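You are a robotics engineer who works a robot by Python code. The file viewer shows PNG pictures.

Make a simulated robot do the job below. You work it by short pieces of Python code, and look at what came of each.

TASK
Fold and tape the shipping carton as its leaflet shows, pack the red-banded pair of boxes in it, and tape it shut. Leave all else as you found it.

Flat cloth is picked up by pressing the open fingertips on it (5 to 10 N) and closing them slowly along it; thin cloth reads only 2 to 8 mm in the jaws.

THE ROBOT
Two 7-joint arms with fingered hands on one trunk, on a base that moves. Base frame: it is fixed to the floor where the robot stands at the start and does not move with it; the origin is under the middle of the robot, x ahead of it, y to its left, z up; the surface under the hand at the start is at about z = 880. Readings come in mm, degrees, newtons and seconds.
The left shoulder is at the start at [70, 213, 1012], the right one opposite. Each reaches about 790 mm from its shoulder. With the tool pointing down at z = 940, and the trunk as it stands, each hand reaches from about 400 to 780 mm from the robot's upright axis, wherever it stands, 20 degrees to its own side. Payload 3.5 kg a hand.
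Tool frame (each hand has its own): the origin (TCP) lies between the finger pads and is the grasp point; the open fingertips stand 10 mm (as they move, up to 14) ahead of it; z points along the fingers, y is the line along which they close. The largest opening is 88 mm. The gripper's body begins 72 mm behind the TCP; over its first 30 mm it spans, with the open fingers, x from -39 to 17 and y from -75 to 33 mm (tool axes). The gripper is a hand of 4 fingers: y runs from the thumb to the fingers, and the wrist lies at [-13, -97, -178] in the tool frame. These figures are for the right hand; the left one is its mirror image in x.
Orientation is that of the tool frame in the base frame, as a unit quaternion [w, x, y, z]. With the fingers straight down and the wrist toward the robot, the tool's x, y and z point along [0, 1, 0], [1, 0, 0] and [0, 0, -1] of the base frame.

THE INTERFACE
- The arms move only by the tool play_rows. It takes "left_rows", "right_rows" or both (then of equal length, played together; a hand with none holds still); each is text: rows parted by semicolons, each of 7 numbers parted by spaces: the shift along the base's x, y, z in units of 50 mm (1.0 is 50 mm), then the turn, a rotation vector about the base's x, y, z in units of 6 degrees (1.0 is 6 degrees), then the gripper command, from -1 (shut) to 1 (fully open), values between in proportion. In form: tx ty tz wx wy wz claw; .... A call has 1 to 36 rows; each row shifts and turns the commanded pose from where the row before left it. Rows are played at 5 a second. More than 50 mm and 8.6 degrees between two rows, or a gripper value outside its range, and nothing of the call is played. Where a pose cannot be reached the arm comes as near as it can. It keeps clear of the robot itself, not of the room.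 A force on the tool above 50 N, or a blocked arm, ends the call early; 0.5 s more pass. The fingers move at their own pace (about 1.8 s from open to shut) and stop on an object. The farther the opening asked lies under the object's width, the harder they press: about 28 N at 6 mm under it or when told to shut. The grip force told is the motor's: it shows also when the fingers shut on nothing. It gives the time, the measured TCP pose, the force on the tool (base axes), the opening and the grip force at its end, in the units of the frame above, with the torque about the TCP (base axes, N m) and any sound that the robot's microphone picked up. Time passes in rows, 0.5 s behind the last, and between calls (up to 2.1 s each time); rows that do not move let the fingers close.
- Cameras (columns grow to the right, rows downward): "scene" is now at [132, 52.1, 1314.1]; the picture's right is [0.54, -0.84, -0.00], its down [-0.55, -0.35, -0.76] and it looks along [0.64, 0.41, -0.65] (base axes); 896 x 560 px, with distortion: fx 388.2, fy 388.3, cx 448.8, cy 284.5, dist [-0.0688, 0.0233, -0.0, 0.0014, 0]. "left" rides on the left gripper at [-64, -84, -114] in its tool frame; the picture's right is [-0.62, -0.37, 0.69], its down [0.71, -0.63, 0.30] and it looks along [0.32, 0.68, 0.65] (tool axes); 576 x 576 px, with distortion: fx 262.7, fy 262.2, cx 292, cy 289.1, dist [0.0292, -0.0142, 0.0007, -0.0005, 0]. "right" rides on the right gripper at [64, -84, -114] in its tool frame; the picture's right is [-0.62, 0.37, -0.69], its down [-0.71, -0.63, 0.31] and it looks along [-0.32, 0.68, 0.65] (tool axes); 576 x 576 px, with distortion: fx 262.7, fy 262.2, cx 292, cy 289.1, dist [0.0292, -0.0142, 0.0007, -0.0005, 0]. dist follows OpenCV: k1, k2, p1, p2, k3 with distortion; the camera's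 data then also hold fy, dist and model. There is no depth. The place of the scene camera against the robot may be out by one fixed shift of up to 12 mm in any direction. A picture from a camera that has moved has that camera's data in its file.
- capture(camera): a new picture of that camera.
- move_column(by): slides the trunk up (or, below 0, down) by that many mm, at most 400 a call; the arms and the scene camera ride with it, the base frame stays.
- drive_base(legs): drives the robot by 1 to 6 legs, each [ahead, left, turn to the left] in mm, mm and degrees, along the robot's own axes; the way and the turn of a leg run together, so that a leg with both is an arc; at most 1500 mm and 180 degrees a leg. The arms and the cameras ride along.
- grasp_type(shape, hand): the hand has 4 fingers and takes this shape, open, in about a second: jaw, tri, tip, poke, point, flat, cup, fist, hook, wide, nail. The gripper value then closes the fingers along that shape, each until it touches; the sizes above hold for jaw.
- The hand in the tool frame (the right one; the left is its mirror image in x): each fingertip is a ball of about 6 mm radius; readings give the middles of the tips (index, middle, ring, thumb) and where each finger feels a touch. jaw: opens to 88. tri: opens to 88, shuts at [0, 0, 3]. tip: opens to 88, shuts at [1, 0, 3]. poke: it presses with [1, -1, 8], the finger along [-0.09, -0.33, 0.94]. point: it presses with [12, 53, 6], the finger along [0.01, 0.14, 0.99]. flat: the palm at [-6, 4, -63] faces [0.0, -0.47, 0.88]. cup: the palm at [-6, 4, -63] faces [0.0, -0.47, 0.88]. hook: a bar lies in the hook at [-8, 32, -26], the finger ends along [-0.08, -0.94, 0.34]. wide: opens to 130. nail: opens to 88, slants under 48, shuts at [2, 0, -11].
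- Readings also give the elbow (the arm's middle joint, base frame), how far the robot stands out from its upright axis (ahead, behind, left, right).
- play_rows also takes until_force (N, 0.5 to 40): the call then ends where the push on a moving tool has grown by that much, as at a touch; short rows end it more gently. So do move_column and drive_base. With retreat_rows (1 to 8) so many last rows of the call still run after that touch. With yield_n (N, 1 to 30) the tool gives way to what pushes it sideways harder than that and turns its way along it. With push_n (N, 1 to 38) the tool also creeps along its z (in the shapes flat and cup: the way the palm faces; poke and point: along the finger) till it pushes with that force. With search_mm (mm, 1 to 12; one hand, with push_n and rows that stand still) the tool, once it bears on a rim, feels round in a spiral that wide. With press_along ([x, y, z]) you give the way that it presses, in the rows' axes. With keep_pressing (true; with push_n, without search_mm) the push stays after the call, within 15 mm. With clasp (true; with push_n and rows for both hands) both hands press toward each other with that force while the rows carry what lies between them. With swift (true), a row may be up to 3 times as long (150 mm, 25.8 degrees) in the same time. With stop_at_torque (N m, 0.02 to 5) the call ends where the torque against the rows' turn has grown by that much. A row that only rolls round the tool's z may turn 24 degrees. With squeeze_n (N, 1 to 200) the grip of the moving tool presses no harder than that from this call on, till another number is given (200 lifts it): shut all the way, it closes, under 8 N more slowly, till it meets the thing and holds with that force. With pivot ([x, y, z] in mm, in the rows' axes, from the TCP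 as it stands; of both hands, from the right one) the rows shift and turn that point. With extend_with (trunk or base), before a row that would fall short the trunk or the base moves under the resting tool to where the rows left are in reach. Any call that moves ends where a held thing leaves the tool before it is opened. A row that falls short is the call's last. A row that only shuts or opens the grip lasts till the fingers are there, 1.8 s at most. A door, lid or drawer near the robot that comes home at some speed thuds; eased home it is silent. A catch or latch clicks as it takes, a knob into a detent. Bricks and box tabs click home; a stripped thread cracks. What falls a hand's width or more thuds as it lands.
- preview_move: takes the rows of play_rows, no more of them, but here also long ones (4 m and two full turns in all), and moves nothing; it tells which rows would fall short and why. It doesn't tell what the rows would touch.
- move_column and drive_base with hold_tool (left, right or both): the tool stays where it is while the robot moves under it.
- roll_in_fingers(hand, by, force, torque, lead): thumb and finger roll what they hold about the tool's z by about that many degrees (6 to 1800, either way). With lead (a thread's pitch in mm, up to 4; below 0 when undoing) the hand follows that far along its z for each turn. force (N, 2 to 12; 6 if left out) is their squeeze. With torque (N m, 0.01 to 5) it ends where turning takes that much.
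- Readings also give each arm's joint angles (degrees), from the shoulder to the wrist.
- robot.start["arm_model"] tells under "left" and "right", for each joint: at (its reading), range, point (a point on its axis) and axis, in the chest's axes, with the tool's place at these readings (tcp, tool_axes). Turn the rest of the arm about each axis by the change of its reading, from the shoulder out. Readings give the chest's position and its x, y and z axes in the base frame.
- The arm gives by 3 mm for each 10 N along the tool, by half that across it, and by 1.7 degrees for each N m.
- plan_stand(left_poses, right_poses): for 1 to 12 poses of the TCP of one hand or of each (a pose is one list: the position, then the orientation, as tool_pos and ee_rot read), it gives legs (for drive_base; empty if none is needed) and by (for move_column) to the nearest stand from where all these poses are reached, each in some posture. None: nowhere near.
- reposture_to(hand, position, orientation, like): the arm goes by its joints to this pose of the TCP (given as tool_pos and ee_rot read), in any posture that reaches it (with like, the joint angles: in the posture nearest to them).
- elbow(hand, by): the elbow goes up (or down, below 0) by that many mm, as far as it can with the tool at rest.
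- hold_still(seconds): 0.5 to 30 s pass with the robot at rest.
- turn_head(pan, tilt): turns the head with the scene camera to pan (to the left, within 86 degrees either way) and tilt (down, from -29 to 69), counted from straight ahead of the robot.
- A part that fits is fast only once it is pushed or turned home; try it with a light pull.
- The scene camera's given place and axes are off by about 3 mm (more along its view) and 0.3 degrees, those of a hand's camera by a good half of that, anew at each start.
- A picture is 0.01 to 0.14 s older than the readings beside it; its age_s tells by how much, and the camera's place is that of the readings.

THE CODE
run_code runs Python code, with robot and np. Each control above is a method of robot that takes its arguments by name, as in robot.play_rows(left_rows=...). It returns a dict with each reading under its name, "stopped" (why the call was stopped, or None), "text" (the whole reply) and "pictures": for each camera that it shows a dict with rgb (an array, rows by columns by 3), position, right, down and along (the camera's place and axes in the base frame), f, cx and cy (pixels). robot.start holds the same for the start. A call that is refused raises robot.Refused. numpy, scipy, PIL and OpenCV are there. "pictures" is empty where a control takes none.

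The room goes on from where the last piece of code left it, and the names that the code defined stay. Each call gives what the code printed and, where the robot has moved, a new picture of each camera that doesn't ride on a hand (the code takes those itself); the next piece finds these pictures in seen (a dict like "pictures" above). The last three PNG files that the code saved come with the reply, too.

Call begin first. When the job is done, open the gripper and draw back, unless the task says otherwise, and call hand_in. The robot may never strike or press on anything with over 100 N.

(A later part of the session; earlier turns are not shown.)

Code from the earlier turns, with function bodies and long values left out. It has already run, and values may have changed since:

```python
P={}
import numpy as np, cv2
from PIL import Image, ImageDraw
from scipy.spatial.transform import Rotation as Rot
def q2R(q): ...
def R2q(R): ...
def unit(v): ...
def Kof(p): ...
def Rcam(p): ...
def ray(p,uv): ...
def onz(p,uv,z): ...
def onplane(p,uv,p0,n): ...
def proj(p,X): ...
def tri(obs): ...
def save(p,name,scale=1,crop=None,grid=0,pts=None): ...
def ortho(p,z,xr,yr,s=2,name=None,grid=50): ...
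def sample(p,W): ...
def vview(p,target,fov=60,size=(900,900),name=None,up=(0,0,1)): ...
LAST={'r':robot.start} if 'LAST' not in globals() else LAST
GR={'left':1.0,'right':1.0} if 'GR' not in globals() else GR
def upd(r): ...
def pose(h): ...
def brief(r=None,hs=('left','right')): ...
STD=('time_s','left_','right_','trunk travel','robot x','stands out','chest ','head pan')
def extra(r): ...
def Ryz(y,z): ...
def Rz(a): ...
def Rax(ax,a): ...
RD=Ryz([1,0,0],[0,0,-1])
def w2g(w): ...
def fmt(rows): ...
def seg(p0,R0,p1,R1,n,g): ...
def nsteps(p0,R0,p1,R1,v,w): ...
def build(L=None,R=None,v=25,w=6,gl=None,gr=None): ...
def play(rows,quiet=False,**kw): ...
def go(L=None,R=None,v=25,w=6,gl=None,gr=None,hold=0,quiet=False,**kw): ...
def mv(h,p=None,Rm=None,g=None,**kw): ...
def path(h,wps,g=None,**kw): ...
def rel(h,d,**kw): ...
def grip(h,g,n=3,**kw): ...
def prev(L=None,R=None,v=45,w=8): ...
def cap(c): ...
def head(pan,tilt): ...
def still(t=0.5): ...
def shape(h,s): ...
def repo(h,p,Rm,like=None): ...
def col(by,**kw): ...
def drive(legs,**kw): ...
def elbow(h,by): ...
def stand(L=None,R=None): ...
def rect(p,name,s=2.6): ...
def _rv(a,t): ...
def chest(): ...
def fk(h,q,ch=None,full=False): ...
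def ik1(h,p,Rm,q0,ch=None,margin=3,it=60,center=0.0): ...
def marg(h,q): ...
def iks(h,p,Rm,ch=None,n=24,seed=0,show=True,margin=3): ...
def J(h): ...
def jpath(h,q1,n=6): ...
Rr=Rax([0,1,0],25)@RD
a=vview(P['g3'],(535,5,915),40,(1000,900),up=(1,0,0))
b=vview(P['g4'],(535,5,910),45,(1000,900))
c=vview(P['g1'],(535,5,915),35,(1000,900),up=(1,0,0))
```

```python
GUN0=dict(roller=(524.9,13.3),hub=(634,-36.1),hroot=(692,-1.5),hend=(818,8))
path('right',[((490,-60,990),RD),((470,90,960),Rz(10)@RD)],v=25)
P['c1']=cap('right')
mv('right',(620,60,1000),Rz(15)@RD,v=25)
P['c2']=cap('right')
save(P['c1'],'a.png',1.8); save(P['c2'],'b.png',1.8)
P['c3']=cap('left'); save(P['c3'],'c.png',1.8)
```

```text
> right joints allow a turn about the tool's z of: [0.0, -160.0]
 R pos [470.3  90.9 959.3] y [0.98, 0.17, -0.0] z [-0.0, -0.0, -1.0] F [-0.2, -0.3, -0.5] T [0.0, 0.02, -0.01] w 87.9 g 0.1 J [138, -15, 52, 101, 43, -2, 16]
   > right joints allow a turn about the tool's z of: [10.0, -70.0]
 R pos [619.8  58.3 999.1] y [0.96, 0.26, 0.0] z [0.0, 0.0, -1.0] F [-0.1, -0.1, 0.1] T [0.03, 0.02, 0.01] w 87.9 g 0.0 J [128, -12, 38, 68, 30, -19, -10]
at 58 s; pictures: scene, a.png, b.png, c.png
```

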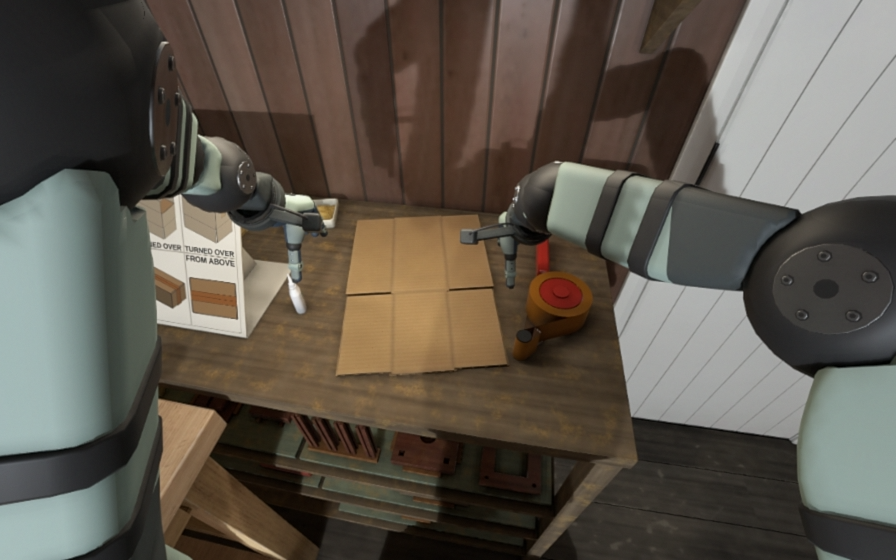

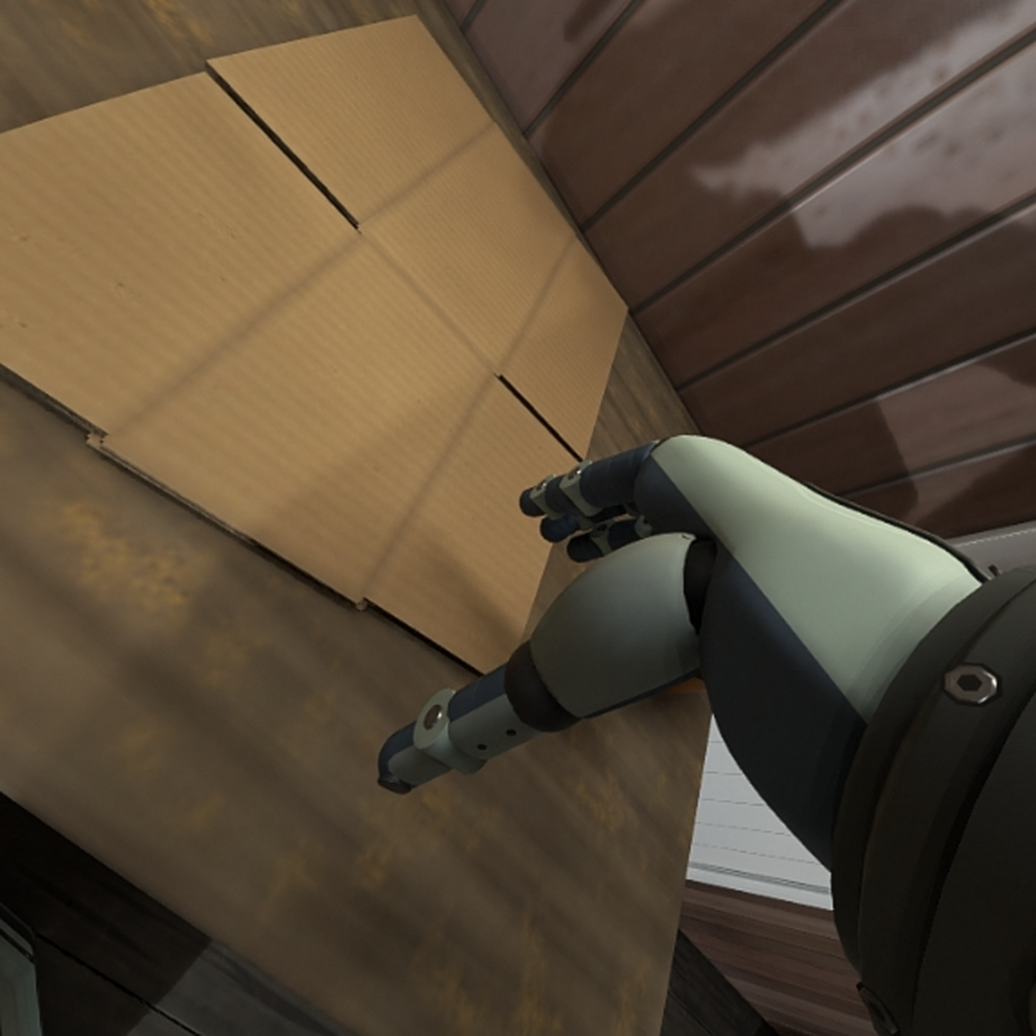

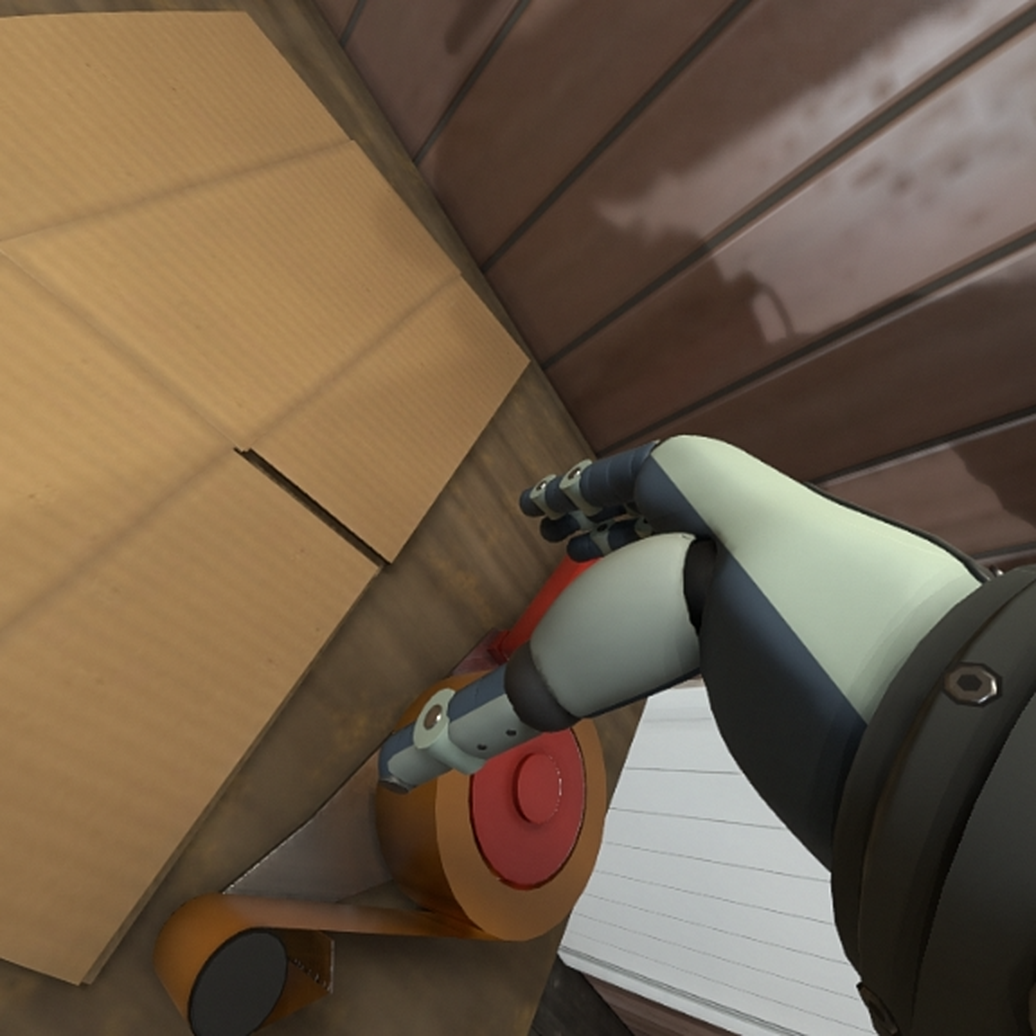

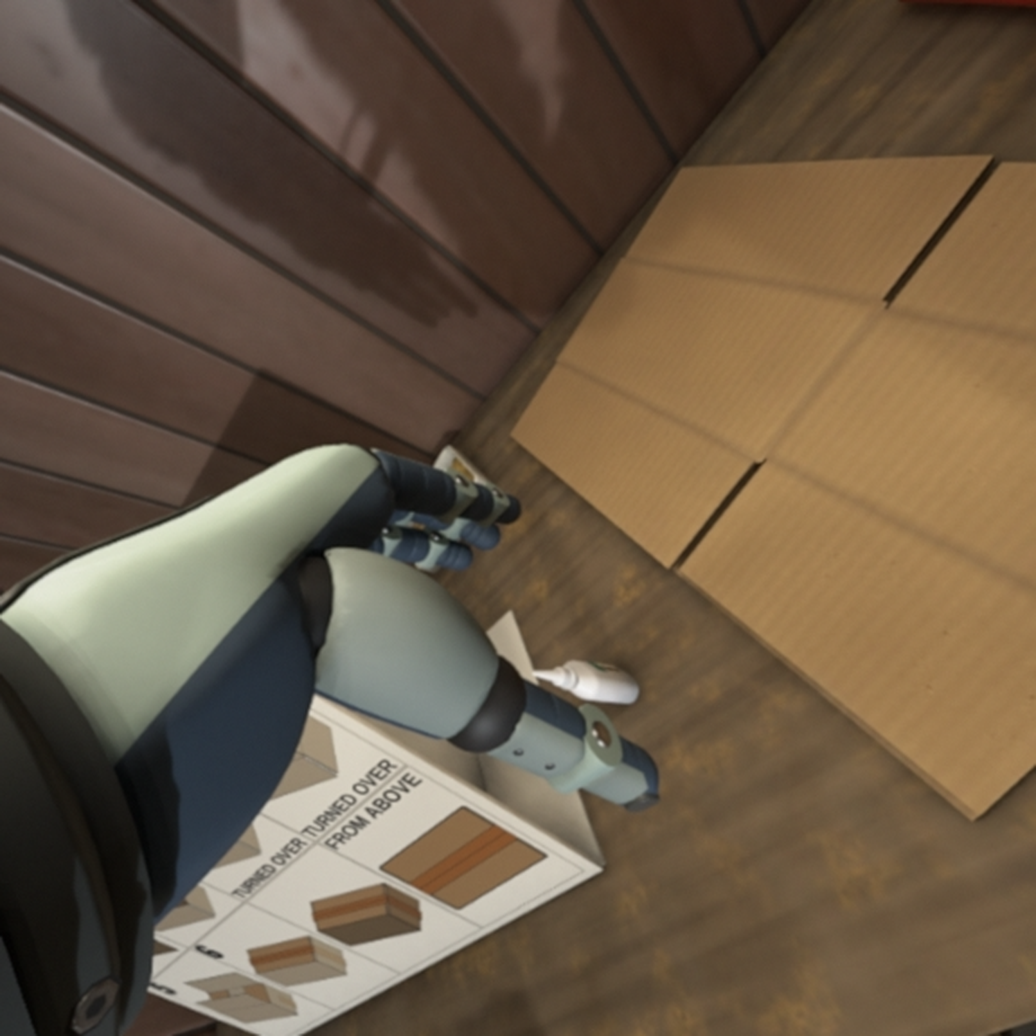

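```python
s=1.8
def T(*o): 
    X,e=tri([(P[k],((u+.5)/s-.5,(v+.5)/s-.5)) for k,u,v in o]); return X,e
pts=dict(
 farL=T(('c1',417,15),('c2',247,12),('c3',511,436)),
 farR=T(('c1',628,308),('c2',531,361),('c3',681,168)),
 slotR=T(('c1',498,375),('c2',243,450),('c3',886,301)),
 slotL=T(('c1',357,227),('c3',760,463)),
 slotLo=T(('c1',207,61),('c3',670,567)),
 slotRo=T(('c2',391,562),('c3',993,156)),
)
for k,v in pts.items(): print(k,v)
ortho(P['c1'],888,(400,700),(0,380),3.2,'a.png')
vview(P['c1'],(450,190,884),40,(1200,700),'b.png')
# base surroundings
for k,uv in [('s3',(606,396)),('s3',(0,455)),('s3',(300,420))]: print(onz(P[k],uv,880))
```

```text
farL (array([791.8, 423.8, 892.9]), [0.3, 0.9, 1.0])
farR (array([883.7, 160.9, 894.3]), [1.4, 0.9, 2.2])
slotR (array([629.3, 162.6, 895.1]), [1.7, 0.6, 2.2])
slotL (array([595.9, 263.8, 891.7]), [0.7, 0.7])
slotLo (array([571.6, 345.8, 891.6]), [0.9, 0.9])
slotRo (array([657.8,  84.7, 900.5]), [0.3, 0.3])
[307.5 438.3 880. ]
[-491.9  397.8  880. ]
[-118.8  428.9  880. ]
at 58 s; pictures: a.png, b.png
```

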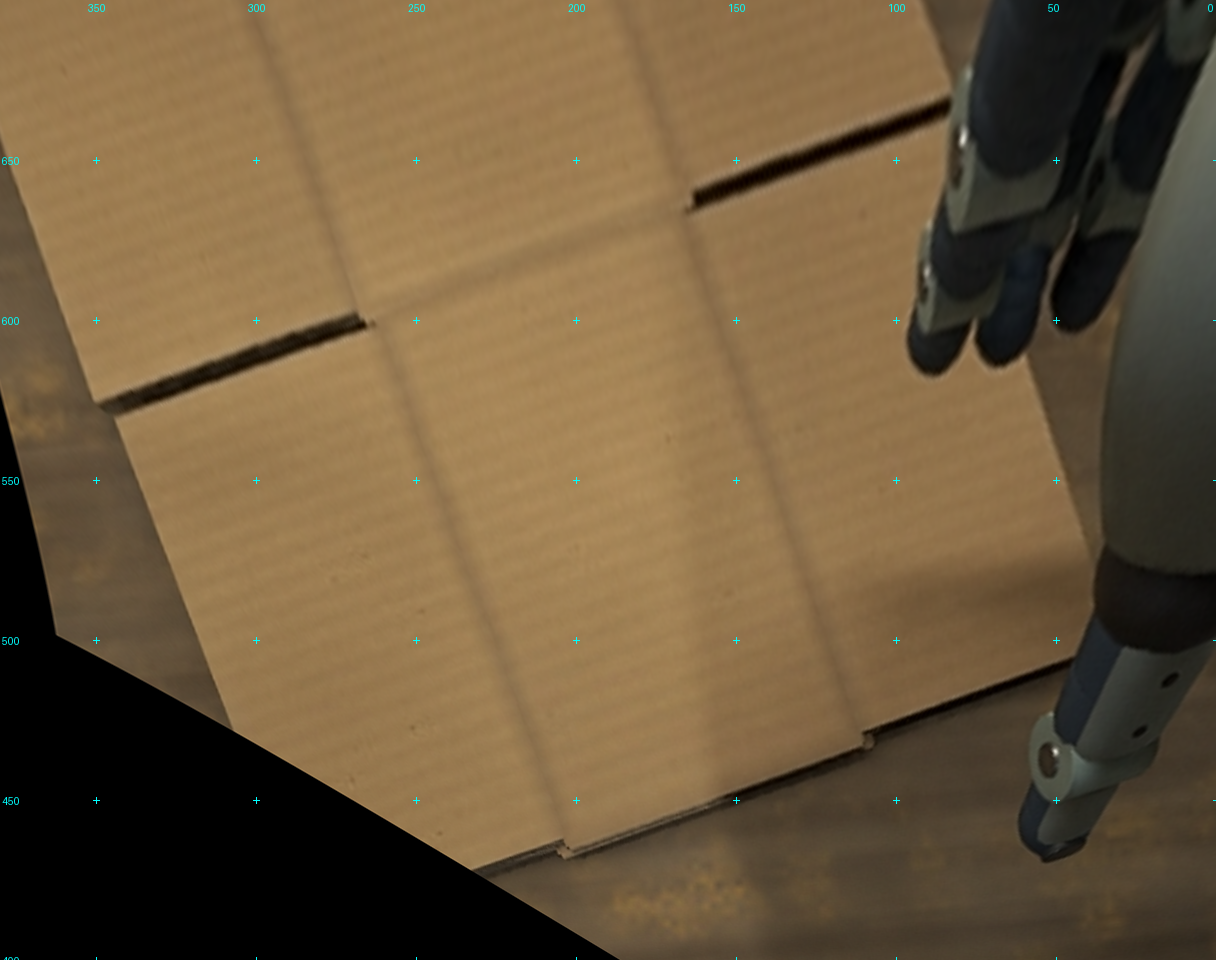

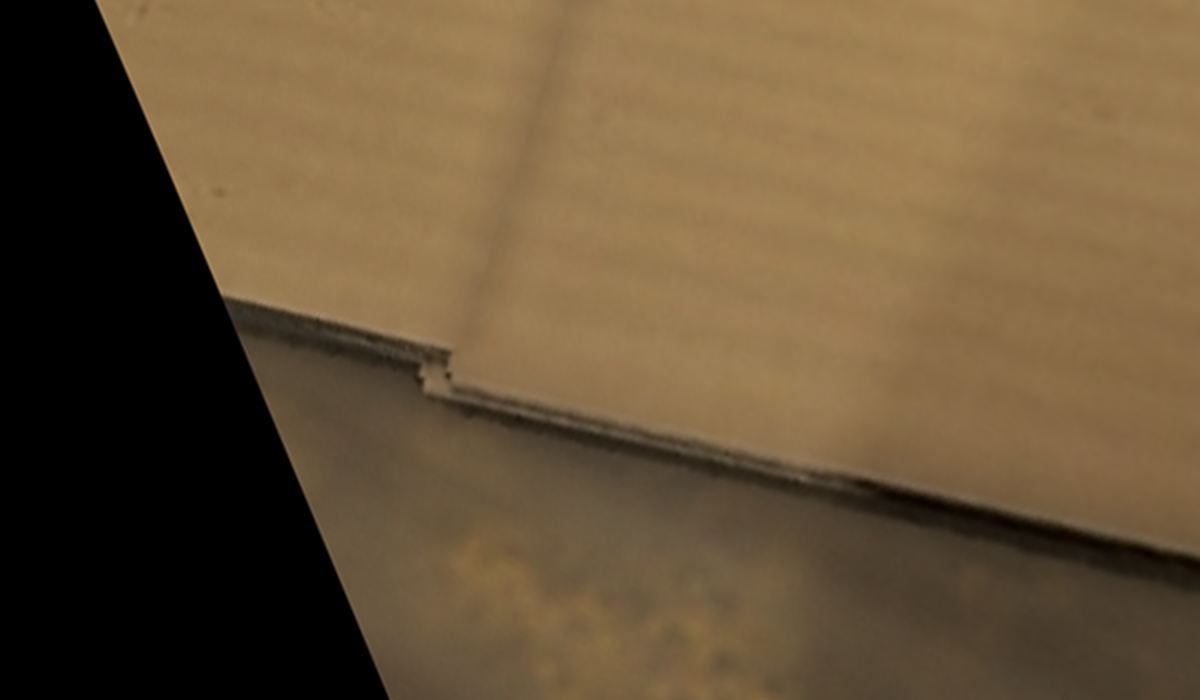

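```python
def CH(x=0,y=0,z=None,a=0): return (np.array([x,y,LAST['r']['chest position'][2] if z is None else z],float),Rz(a))
def best(h,p,Rm,ch,n=10):
    s=iks(h,p,Rm,ch,n=n,show=False)
    if not s: return 'none'
    q=s[0]; pts=fk(h,q,ch,True)[2]
    return f"m{marg(h,q):.0f} q{np.round(q).astype(int).tolist()} elb{np.round(pts[3])}"
for ch in [CH(60,60,1130,10),CH(60,60,1250,10),CH(30,60,1200,10)]:
    print(ch[0])
    print(' L far',best('left',(785,273,890),Rz(19)@RD,ch))
    print(' R near',best('right',(355,123,890),Rz(19)@RD,ch))
    print(' R near yaw70',best('right',(390,100,890),Rz(70)@RD,ch))
path('right',[((560,0,1020),RD)],v=30)
r=shape('right','hook'); print(r['right_fingertips']); a=cap('right'); p1=cap('scene')
r=shape('right','flat'); print(r['right_fingertips']); b=cap('right'); p2=cap('scene')
r=shape('right','cup'); print(r['right_fingertips']); c=cap('right'); p3=cap('scene')
r=shape('right','poke'); print(r['right_fingertips']); d=cap('right'); p4=cap('scene')
r=shape('right','jaw')
Image.fromarray(np.vstack([np.hstack([a['rgb'],b['rgb']]),np.hstack([c['rgb'],d['rgb']])])).save('a.png')
```

```text
[  60.   60. 1130.]
 L far none
 R near m3 q[132, -18, 68, 141, 68, 20, 58] elb[ 349.   13. 1305.]
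 R near yaw70 m5 q[96, 36, 83, 139, 55, 24, -53] elb[ 441. -242. 1155.]
[  60.   60. 1250.]
 L far none
 R near m13 q[56, 19, 65, 129, -39, 102, -111] elb[ 404. -168. 1078.]
 R near yaw70 m16 q[90, 31, 54, 128, 21, 35, -78] elb[ 448. -221. 1234.]
[  30.   60. 1200.]
 L far none
 R near m8 q[51, 22, 81, 132, -37, 107, -124] elb[ 363. -183. 1017.]
 R near yaw70 m16 q[84, 38, 78, 128, 44, 28, -74] elb[ 405. -255. 1166.]
   > right joints allow a turn about the tool's z of: [20.0, -120.0]
 R pos [ 560.9   -0.5 1018.5] y [1.0, -0.0, 0.01] z [0.01, 0.0, -1.0] F [0.4, -0.5, -0.7] T [-0.01, -0.03, 0.0] w 87.9 g 0.1 J [140, -5, 44, 91, 42, -11, 6]
[[7.6, 29.5, -12.8], [-8.4, 32.8, -7.9], [-25.0, 28.1, -10.7], [40.7, 40.3, -35.6]]
[[9.2, 77.2, -16.9], [-9.3, 87.3, -14.0], [-27.4, 78.0, -15.5], [34.7, 47.0, -38.0]]
[[16.2, 81.2, -21.9], [-8.0, 92.1, -20.7], [-31.4, 83.0, -22.7], [44.0, 36.2, -31.5]]
[[0.7, 5.2, 3.9], [-7.8, -2.8, -37.0], [-21.1, -5.5, -41.9], [9.5, 0.9, -32.8]]
at 65 s; pictures: scene, a.png
```

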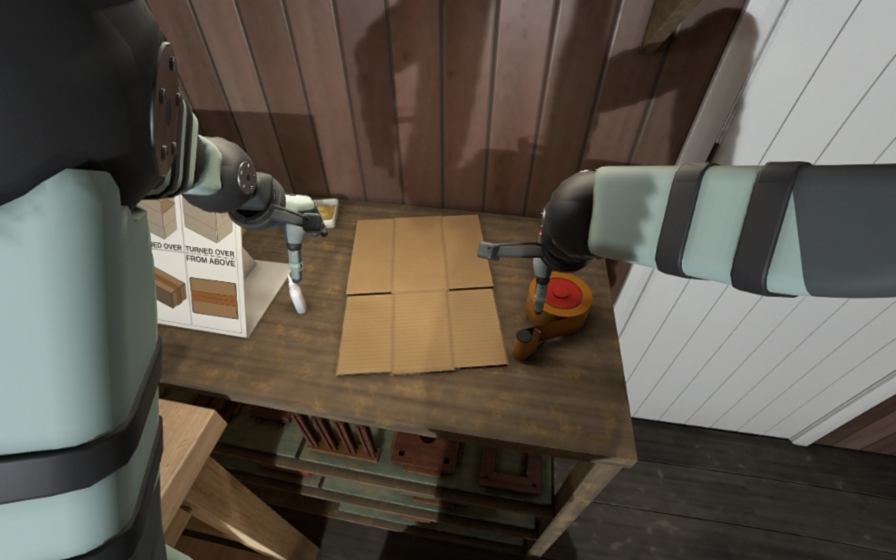

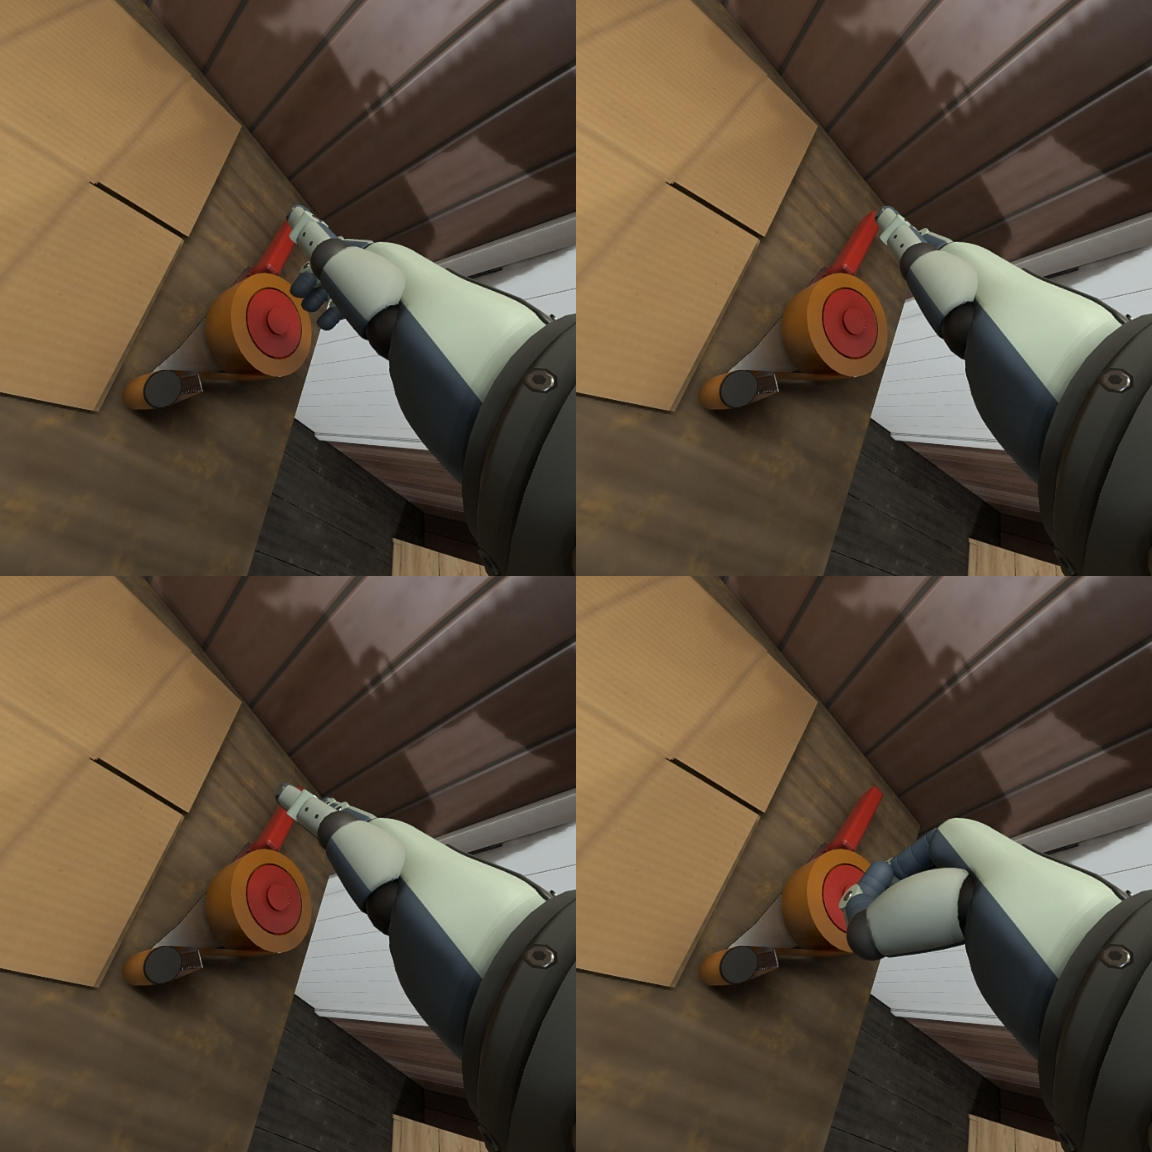

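```python
P['d1']=head(0,69); save(P['d1'],'a.png',1.5,grid=50)
P['d2']=head(70,69); save(P['d2'],'b.png',1.5,grid=50)
P['d3']=head(-70,69); save(P['d3'],'c.png',1.5,grid=50)
print(LAST['r']['stands out'],LAST['r']['robot x, y, heading'],P['d1']['position'])
```

```text
[626.0, 265.0, 372.0, 273.0] [-4.2, -1.7, -0.0] [ 114.7    1.  1395.8]
at 71 s; pictures: scene, a.png, b.png, c.png
```

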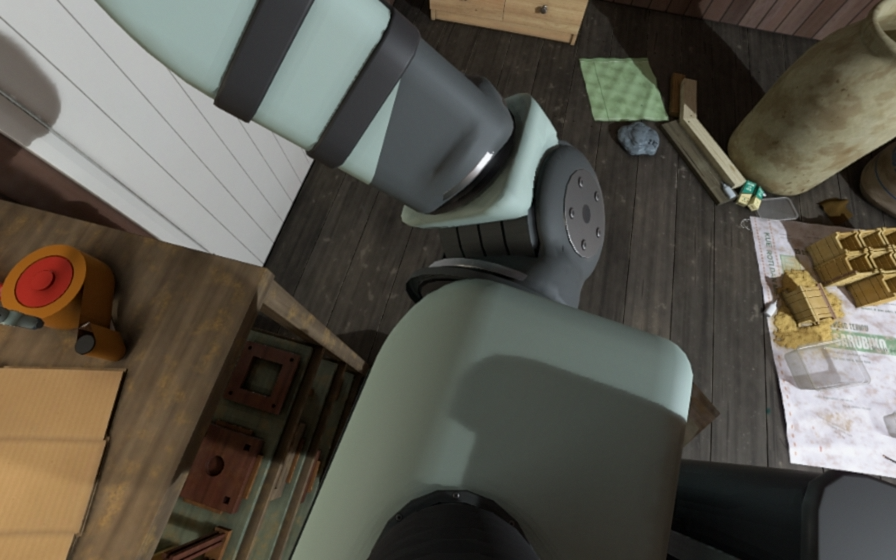

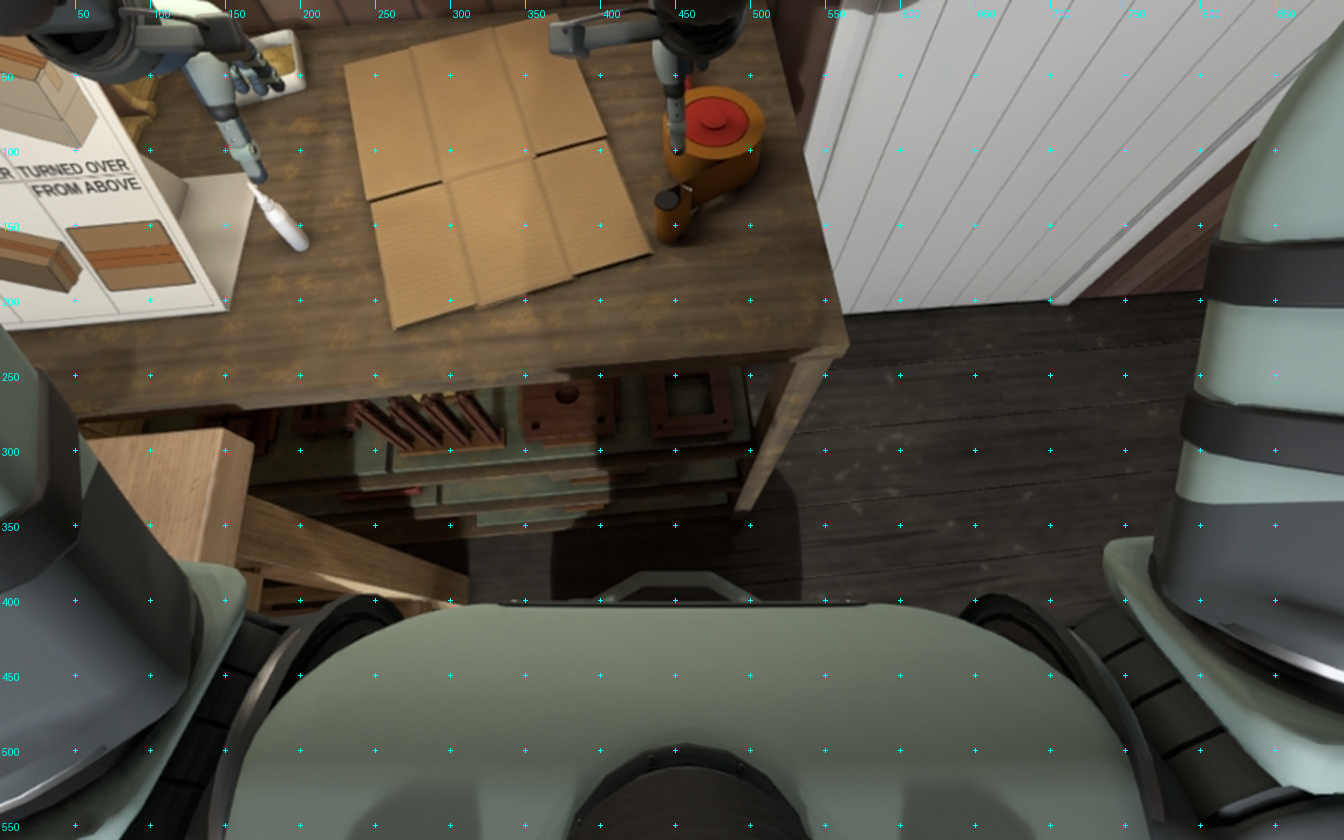

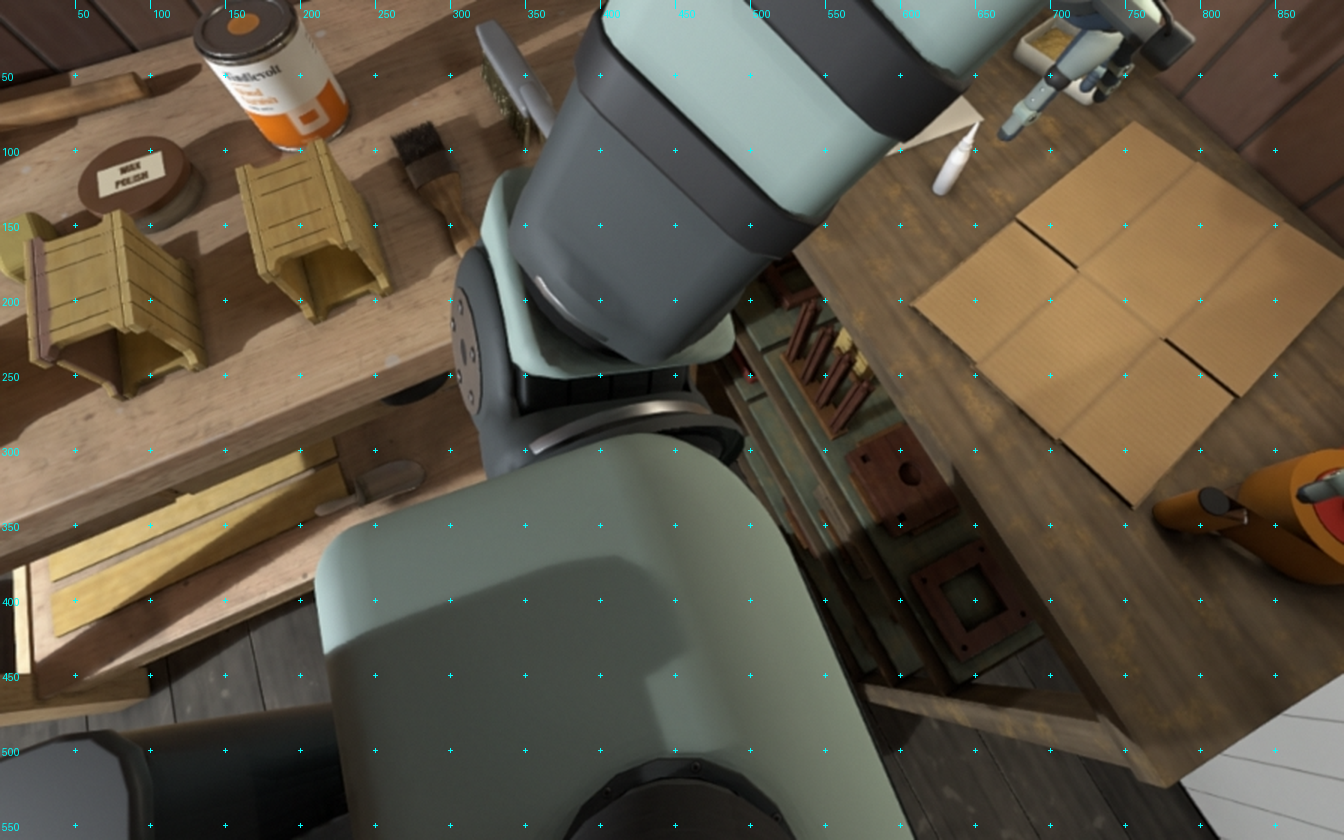

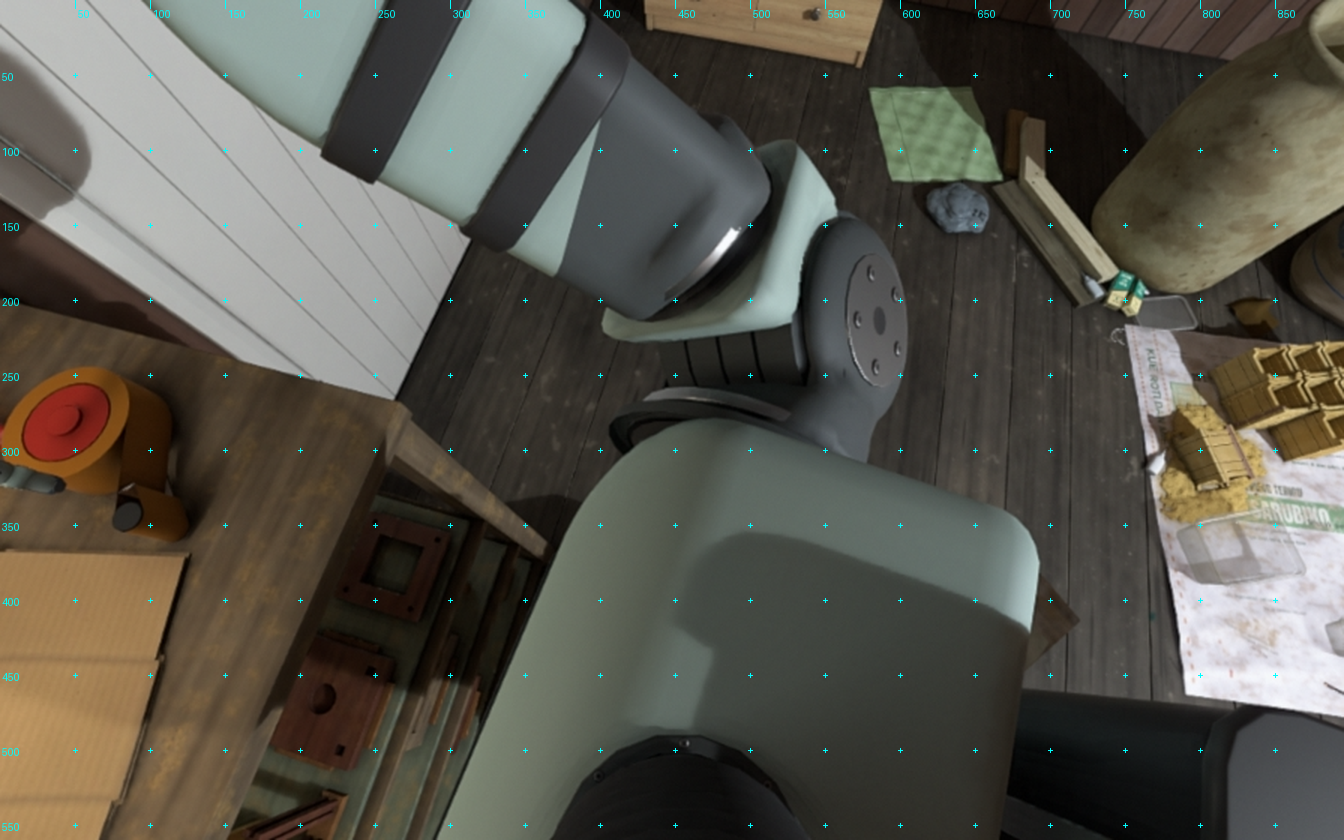

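```python
print('base front',tri([(P['d1'],(476,382)),(P['mid'],(479,537))]), tri([(P['d1'],(428,382)),(P['mid'],(424,536))]))
for z in (100,200,300): print(z,onz(P['d1'],(450,381),z),onz(P['d1'],(398,400),z))
print('leg foot',onz(P['d1'],(495,341),0),'left bench leg foot',onz(P['d1'],(312,386),0),onz(P['d1'],(312,402),0))
print('low shelf',tri([(P['d1'],(497,303)),(P['mid'],(513,430))]))
print('brown',onz(P['d3'],(718,413),0),'paper',onz(P['d3'],(752,218),0),onz(P['d3'],(790,462),0),'stone',onz(P['d3'],(638,150),0))
print('left bench',onz(P['d1'],(148,285),880),onz(P['d2'],(0,372),880),onz(P['d2'],(300,228),880))
print('leaflet',onz(P['d1'],(152,207),880))
```

```text
base front (array([221.9, -55.3, 524.2]), [4.4, 4.4]) (array([253.6,  58.9, 259.1]), [1.0, 1.0])
100 [276.5  -4.  100. ] [215.7 164.2 100. ]
200 [264.1  -3.6 200. ] [207.9 151.6 200. ]
300 [251.6  -3.2 300. ] [200.1 139.  300. ]
leg foot [ 432.6 -169.3    0. ] left bench leg foot [269. 485.   0.] [214.  478.8   0. ]
low shelf (array([279.7, -65.4, 896.1]), [1.2, 1.2])
brown [-800.  -436.7    0. ] paper [ -863.  -1304.1     0. ] [-1057.5  -356.2     0. ] stone [ -331.2 -1487.2     0. ]
left bench [313.6 445.4 880. ] [-486.2  338.7  880. ] [-39.8 412.  880. ]
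leaflet [448.  478.4 880. ]
at 71 s; pictures: none, as the robot has not moved
```

```python
head(15,50)
def tips(h,r=None):
    r=r or LAST['r']; p=np.array(r[h+'_tool_pos']); return p+np.array(r[h+'_fingertips'])@q2R(r[h+'_ee_rot']).T
def touch(h,d,f=3,v=4,**kw):
    r=rel(h,d,v=v,until_force=f,quiet=True,**kw); r2=still(); brief(r2,(h,)); return r
path('right',[((450,-60,1000),RD),((450,-60,905),RD)],v=25,quiet=True)
touch('right',(0,0,-25),3,v=3); print(tips('right'))
R19=Rz(19.5)@RD
path('right',[((450,-60,980),RD),((560,195,980),R19),((560,195,915),R19)],v=25,quiet=True)
touch('right',(0,0,-25),1.5,v=2); print(tips('right'))
for i in range(4):
    rel('right',(0,0,-2),quiet=True); r=still(); print(r['right_tool_pos'],r['right_contact_force'],tips('right')[:,2])
```

```text
> right_touch: [-, [-5.9, 52.9, 10.1], -, -]
   > right joints allow a turn about the tool's z of: [60.0, -200.0]
   > stopped in row 7 (right hand): the force on the tool changed by as much as was asked; the commanded pose now lies on the row's line, as far along as the tool got
 R pos [448.5 -60.3 890.2] y [1.0, -0.01, -0.01] z [-0.01, -0.0, -1.0] F [-0.3, 0.1, 1.2] T [-0.04, -0.09, -0.02] w 87.7 g 0.0 J [134, -1, 40, 125, 43, 20, 25]
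[[497.2 -54.8 887.2]
 [499.3 -69.5 887.1]
 [497.4 -83.6 890.2]
 [398.1 -60.3 889.5]]
 R pos [549.  172.7 955.2] y [0.95, 0.31, 0.0] z [0.0, 0.0, -1.0] F [-0.7, 0.0, 0.2] T [0.0, 0.01, 0.01] w 87.6 g 0.1 J [113, -21, 66, 59, 57, -1, -22]
[[593.5 193.5 952.7]
 [599.7 179.7 952.1]
 [602.7 166.2 955.6]
 [501.2 156.6 954. ]]
[549.0, 173.2, 954.1] [-0.7, -0.3, 1.3] [951.6 951.  954.5 952.9]
[548.2, 172.4, 950.7] [0.8, 0.1, -0.2] [948.2 947.6 951.1 949.5]
[549.3, 173.6, 949.3] [0.4, -0.4, 0.3] [946.8 946.2 949.7 948.1]
[549.9, 171.9, 946.4] [0.0, -1.4, -0.1] [943.9 943.3 946.8 945.2]
at 90 s; pictures: scene
```

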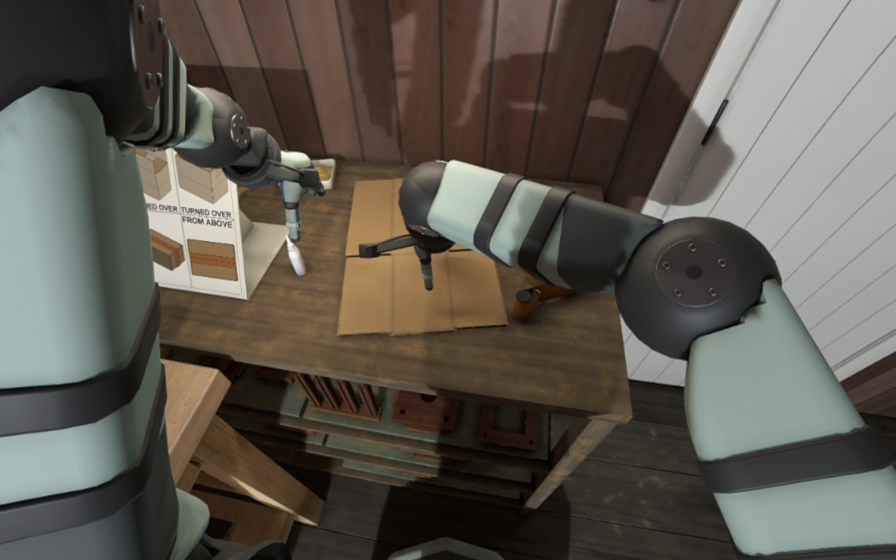

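```python
def play(rows,quiet=False,**kw):
    N=len(next(iter(rows.values())))
    for i in range(0,N,36):
        r=upd(robot.play_rows(**{h+'_rows':fmt(x[i:i+36]) for h,x in rows.items()},**kw))
        for h,x in rows.items(): GR[h]=x[min(N,i+36)-1][6]
        r['short']='out of reach' in r['text'] or 'short by' in r['text']
        if not quiet or r['stopped'] or r['short']: extra(r)
        if r['stopped'] or r['short']: break
    if not quiet or r['short']: brief(r,tuple(rows))
    if r['short'] and STRICT: raise RuntimeError('fell short')
    return r
STRICT=True
def extra(r):
    for l in r['text'].split('\n'):
        if (not l.startswith(STD) or 'touch' in l or 'mean' in l) and 'joints allow' not in l: print('   >',l)
still(); brief()
path('right',[((520,100,1010),R19),((480,-30,1020),Rz(10)@RD)],v=25)
mv('left',(450,280,1050),Rz(10)@RD)
for ch in [CH(60,70,1130,-15),CH(60,70,1200,-20),CH(60,70,1130,-25)]:
    print(ch[0])
    print(' L far',best('left',(780,270,890),R19,ch))
    print(' L mid',best('left',(600,210,1070),R19,ch))
    print(' L over',best('left',(500,175,1020),R19,ch))
    print(' R near',best('right',(360,125,890),R19,ch))
    print(' R near yaw60',best('right',(390,100,890),Rz(60)@RD,ch))
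```

```text
L pos [ 497.5  330.1 1059.1] y [0.98, 0.17, -0.0] z [-0.0, -0.0, -1.0] F [-1.1, -0.2, 0.5] T [0.0, -0.02, -0.01] w 87.6 g 0.1 J [157, -11, -39, 115, -33, -10, 2]
 R pos [549.9 171.9 946.4] y [0.95, 0.31, 0.0] z [0.0, 0.0, -1.0] F [-0.6, 0.4, -0.9] T [-0.02, -0.01, -0.02] w 87.6 g 0.0 J [112, -21, 66, 60, 56, 0, -22]
 R pos [ 477.6  -31.3 1021.7] y [0.99, 0.17, -0.0] z [-0.0, 0.0, -1.0] F [-0.8, -0.4, 0.7] T [-0.01, 0.0, 0.02] w 87.6 g 0.1 J [128, 19, 74, 114, 69, 6, -4]
 L pos [ 451.1  284.2 1048.2] y [0.98, 0.17, -0.0] z [-0.0, -0.0, -1.0] F [-0.3, -0.3, 0.0] T [0.01, 0.01, 0.01] w 87.6 g 0.1 J [164, -19, -34, 129, -32, -5, 3]
[  60.   70. 1130.]
 L far m33 q[109, 34, 45, 65, 51, 6, -22] elb[ 458.  336. 1197.]
 L mid m14 q[156, 30, 36, 115, 66, -8, 11] elb[ 337.  352. 1364.]
 L over m5 q[157, 25, 45, 139, 68, -6, 40] elb[ 329.  325. 1377.]
 R near m3 q[34, -4, 102, 126, -15, 112, -143] elb[ 245. -152.  891.]
 R near yaw60 m22 q[106, 7, 74, 122, 40, 17, -54] elb[ 345. -237. 1203.]
[  60.   70. 1200.]
 L far m38 q[100, 44, 49, 67, 46, 14, -24] elb[ 475.  343. 1224.]
 L mid m17 q[153, 36, 28, 124, 65, 4, 18] elb[ 377.  352. 1410.]
 L over none
 R near m18 q[27, -1, 100, 119, -4, 97, -138] elb[ 190. -172.  939.]
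 R near yaw60 m26 q[91, 3, 71, 113, 38, 22, -70] elb[ 334. -242. 1196.]
[  60.   70. 1130.]
 L far m33 q[122, 10, -30, 83, -5, -6, 28] elb[ 472.  185. 1262.]
 L mid m3 q[167, -16, -29, 126, -6, -15, 28] elb[ 261.  132. 1405.]
 L over none
 R near m8 q[27, -11, 104, 121, -7, 107, -149] elb[ 189. -131.  880.]
 R near yaw60 m21 q[103, -2, 77, 113, 41, 12, -62] elb[ 308. -240. 1190.]
at 94 s; pictures: scene
```

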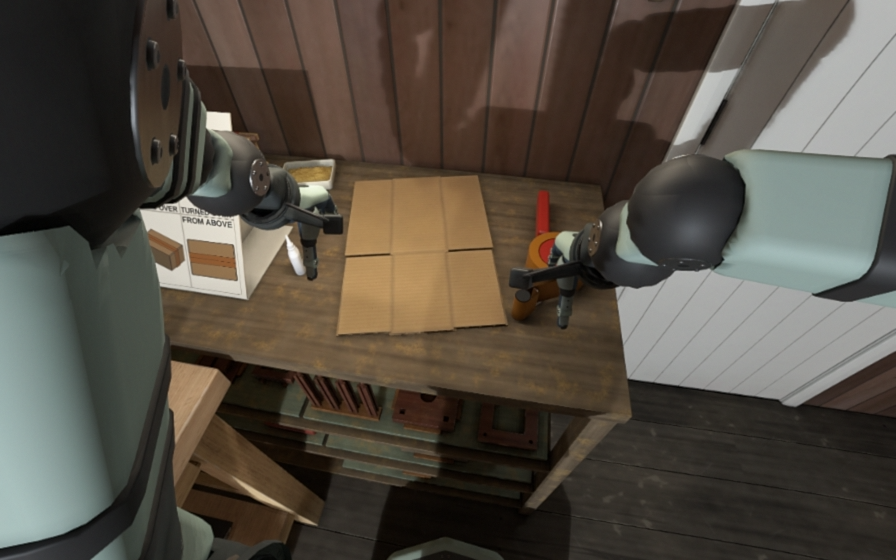

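```python
def goto(x,y,a,**kw):
    bx,by,ba=LAST['r']['robot x, y, heading']
    d=Rz(-ba)@np.array([x-bx,y-by,0]); legs=[]
    if np.hypot(d[0],d[1])>4: legs.append([float(d[0]),float(d[1]),0])
    if abs(a-ba)>0.7: legs.append([0,0,float(a-ba)])
    if legs: return drive(legs,**kw)
goto(60,70,-15); col(40); brief()
pt=(620,215,1000)
s=iks('left',pt,R19)
jpath('left',s[0])
```

```text
base [66.6, 69.8, -14.9] None
chest [66.7, 71.0, 1172.3] [-735.0, 105.0]
 L pos [ 572.4  229.  1088.7] y [1.0, -0.09, -0.0] z [-0.0, 0.0, -1.0] F [0.3, 0.6, 1.1] T [-0.02, 0.0, 0.02] w 87.6 g 0.1 J [164, -19, -34, 129, -32, -5, 3]
 R pos [ 517.5  -81.7 1059.9] y [1.0, -0.09, -0.0] z [-0.0, 0.01, -1.0] F [-0.8, 0.3, 0.2] T [-0.01, 0.0, -0.03] w 87.6 g 0.2 J [128, 19, 74, 114, 69, 5, -4]
  q [141, 32, 33, 117, 61, 9, 16] m 23 elbow [ 401.  347. 1357.] wrist [ 494.  180. 1242.]
  q [148, 14, 13, 119, 38, 4, 23] m 22 elbow [ 372.  277. 1403.] wrist [ 488.  179. 1238.]
  q [-50, 139, -129, 116, 76, 14, 13] m 8 elbow [ 419.  379. 1312.] wrist [ 499.  181. 1244.]
    [ 570.  228. 1091.] z [0.0, 0.0, -1.0] elb [ 263.  153. 1439.] wr [ 474.  249. 1269.]
    [ 581.  226. 1038.] z [-0.07, 0.03, -1.0] elb [ 302.  190. 1437.] wr [ 497.  236. 1223.]
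    [ 590.  216. 1002.] z [-0.09, 0.04, -0.99] elb [ 336.  228. 1427.] wr [ 510.  219. 1188.]
    [598. 205. 984.] z [-0.08, 0.03, -1.0] elb [ 365.  267. 1409.] wr [ 516.  201. 1169.]
    [609. 201. 985.] z [-0.05, 0.02, -1.0] elb [ 387.  307. 1386.] wr [ 520.  191. 1167.]
    [ 620.  215. 1000.] z [-0.0, -0.0, -1.0] elb [ 401.  347. 1357.] wr [ 525.  195. 1178.]
at 98 s; pictures: scene
```

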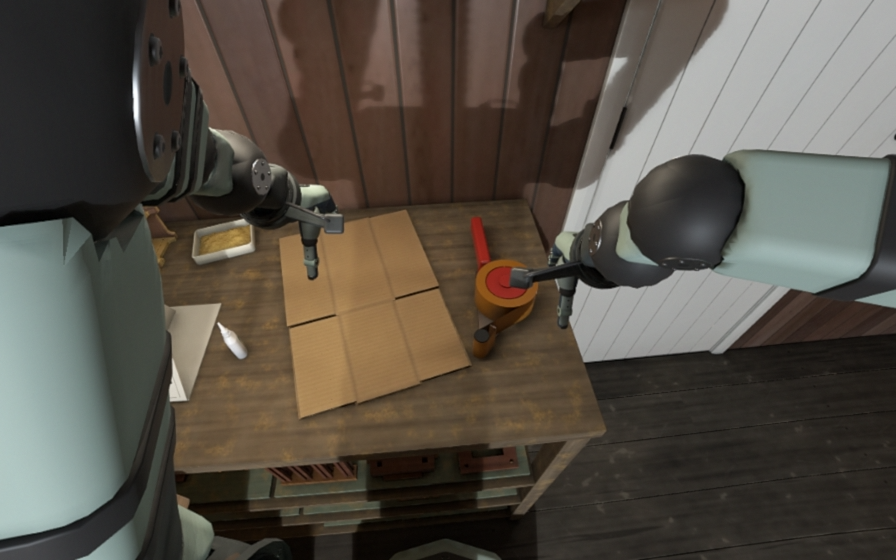

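```python
TX=np.array([np.cos(np.radians(5.2)),np.sin(np.radians(5.2)),0]); TY=np.array([-TX[1],TX[0],0]); EZ=np.array([0,0,1.])
def dbox(X,o,ax,lo,hi):
    l=(np.atleast_2d(X)-o)@np.array(ax).T
    return np.linalg.norm(np.maximum(np.maximum(np.array(lo)-l,l-np.array(hi)),0),axis=1)
LA=np.array([446.7,482.9,880]);LC=np.array([590,492,1150.2]); lv=unit((LC-LA)-TY*((LC-LA)@TY)); ln=np.cross(TY,lv)
OBS={'shelf':(np.array([547.8,-164.3,1400]),[TX,TY,EZ],(0,0,0),(450,1300,400)),
     'leaflet':(LA,[TY,lv,ln],(0,0,-4),(440,310,4)),
     'leafbase':(LA,[TX,TY,EZ],(0,0,0),(195,440,4)),
     'table':(np.array([402,-176,880]),[TX,TY,EZ],(0,0,-880),(560,1300,0)),
     'wall':(np.array([908,292,0]),[TX,TY,EZ],(0,-2000,0),(200,2000,2500)),
     'bottle':(np.array([535,422,880]),[TX,TY,EZ],(-22,-22,0),(22,22,105)),
     'bench2':(np.array([313,440,880]),[TX,TY,EZ],(-1500,0,-880),(0,600,0))}
def body(h,q,ch=None):
    p,Rm,pts,_=fk(h,q,ch,True); sx=1 if h=='right' else -1; S=[]
    for t in (0.4,0.7,1): S.append((pts[1]+(pts[3]-pts[1])*t,58))
    for t in (0.3,0.6,1): S.append((pts[3]+(pts[4]-pts[3])*t,48))
    S.append((pts[5],45)); S.append((pts[6],42))
    S.append((p+Rm@np.array([-10*sx,-50,-115]),40)); S.append((p+Rm@np.array([68*sx,-90,-120]),24)); S.append((p+Rm@np.array([-10*sx,-5,-85]),30))
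    return np.array([s[0] for s in S]),np.array([s[1] for s in S])
def clear(h,q,ch=None):
    X,r=body(h,q,ch); return {k:float((dbox(X,*o)-r).min()) for k,o in OBS.items()}
def sim(h,wps,q0=None,ch=None,step=30,verbose=True):
    q=J(h) if q0 is None else np.array(q0,float); p0,R0=fk(h,q,ch); mc={}; mm=999; me=0
    for wp in wps:
        p1=p0 if wp[0] is None else np.array(wp[0],float); R1=R0 if wp[1] is None else wp[1]
        n=nsteps(p0,R0,p1,R1,step,8); rv=Rot.from_matrix(R1@R0.T).as_rotvec()
        for i in range(1,n+1):
            q,e=ik1(h,p0+(p1-p0)*i/n,Rot.from_rotvec(rv*i/n).as_matrix()@R0,q,ch,margin=2,it=14,center=3); me=max(me,e); mm=min(mm,marg(h,q))
            for k,v in clear(h,q,ch).items(): mc[k]=min(mc.get(k,999),v)
        p0,R0=p1,R1
    if verbose: print(f' sim {h}: err {me:.0f} margin {mm:.0f} q',np.round(q).astype(int).tolist(),'elb',np.round(fk(h,q,ch,True)[2][3]),{k:round(v) for k,v in mc.items() if v<70})
    return q,me,mm,mc
repo('left',pt,R19,like=s[0]); print(clear('left',J('left')))
mv('left',(610,212,915),R19,quiet=True)
touch('left',(0,0,-25),1.5,v=2); print(tips('left'))
for i in range(4):
    rel('left',(0,0,-2),quiet=True); r=still(); print(r['left_tool_pos'],r['left_contact_force'],tips('left')[:,2])
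    if r['left_contact_force'][2]>8: break
```

```text
L pos [ 618.9  214.4 1001.5] y [0.94, 0.34, 0.0] z [0.0, -0.01, -1.0] F [1.3, -0.6, 0.0] T [0.01, -0.02, 0.02] w 87.6 g 0.1 J [142, 31, 32, 118, 59, 9, 18]
{'shelf': 52.55262819052601, 'leaflet': 245.2831328640715, 'leafbase': 311.3636166794259, 'table': 176.91041561122734, 'wall': 274.33078392219585, 'bottle': 182.8432777003078, 'bench2': 337.7633753442229}
   > stopped in row 7 (left hand): the force on the tool changed by as much as was asked; the commanded pose now lies on the row's line, as far along as the tool got
 L pos [609.9 213.4 902.4] y [0.94, 0.33, 0.0] z [0.0, 0.0, -1.0] F [0.0, -0.5, -0.2] T [-0.04, 0.01, 0.0] w 87.7 g 0.0 J [127, 27, 28, 118, 54, 23, 24]
[[657.7 225.4 900.1]
 [653.5 237.6 899. ]
 [649.2 252.1 902.7]
 [562.  196.3 901.8]]
[609.7, 213.9, 902.3] [-1.3, -1.0, 3.9] [900.  899.4 902.7 901.7]
[609.8, 213.4, 902.4] [-1.8, 1.2, 5.5] [900.3 898.9 903.1 901.5]
[610.8, 214.0, 901.4] [-4.0, 1.0, 8.9] [899.6 898.8 902.4 900.2]
at 107 s; pictures: scene
```

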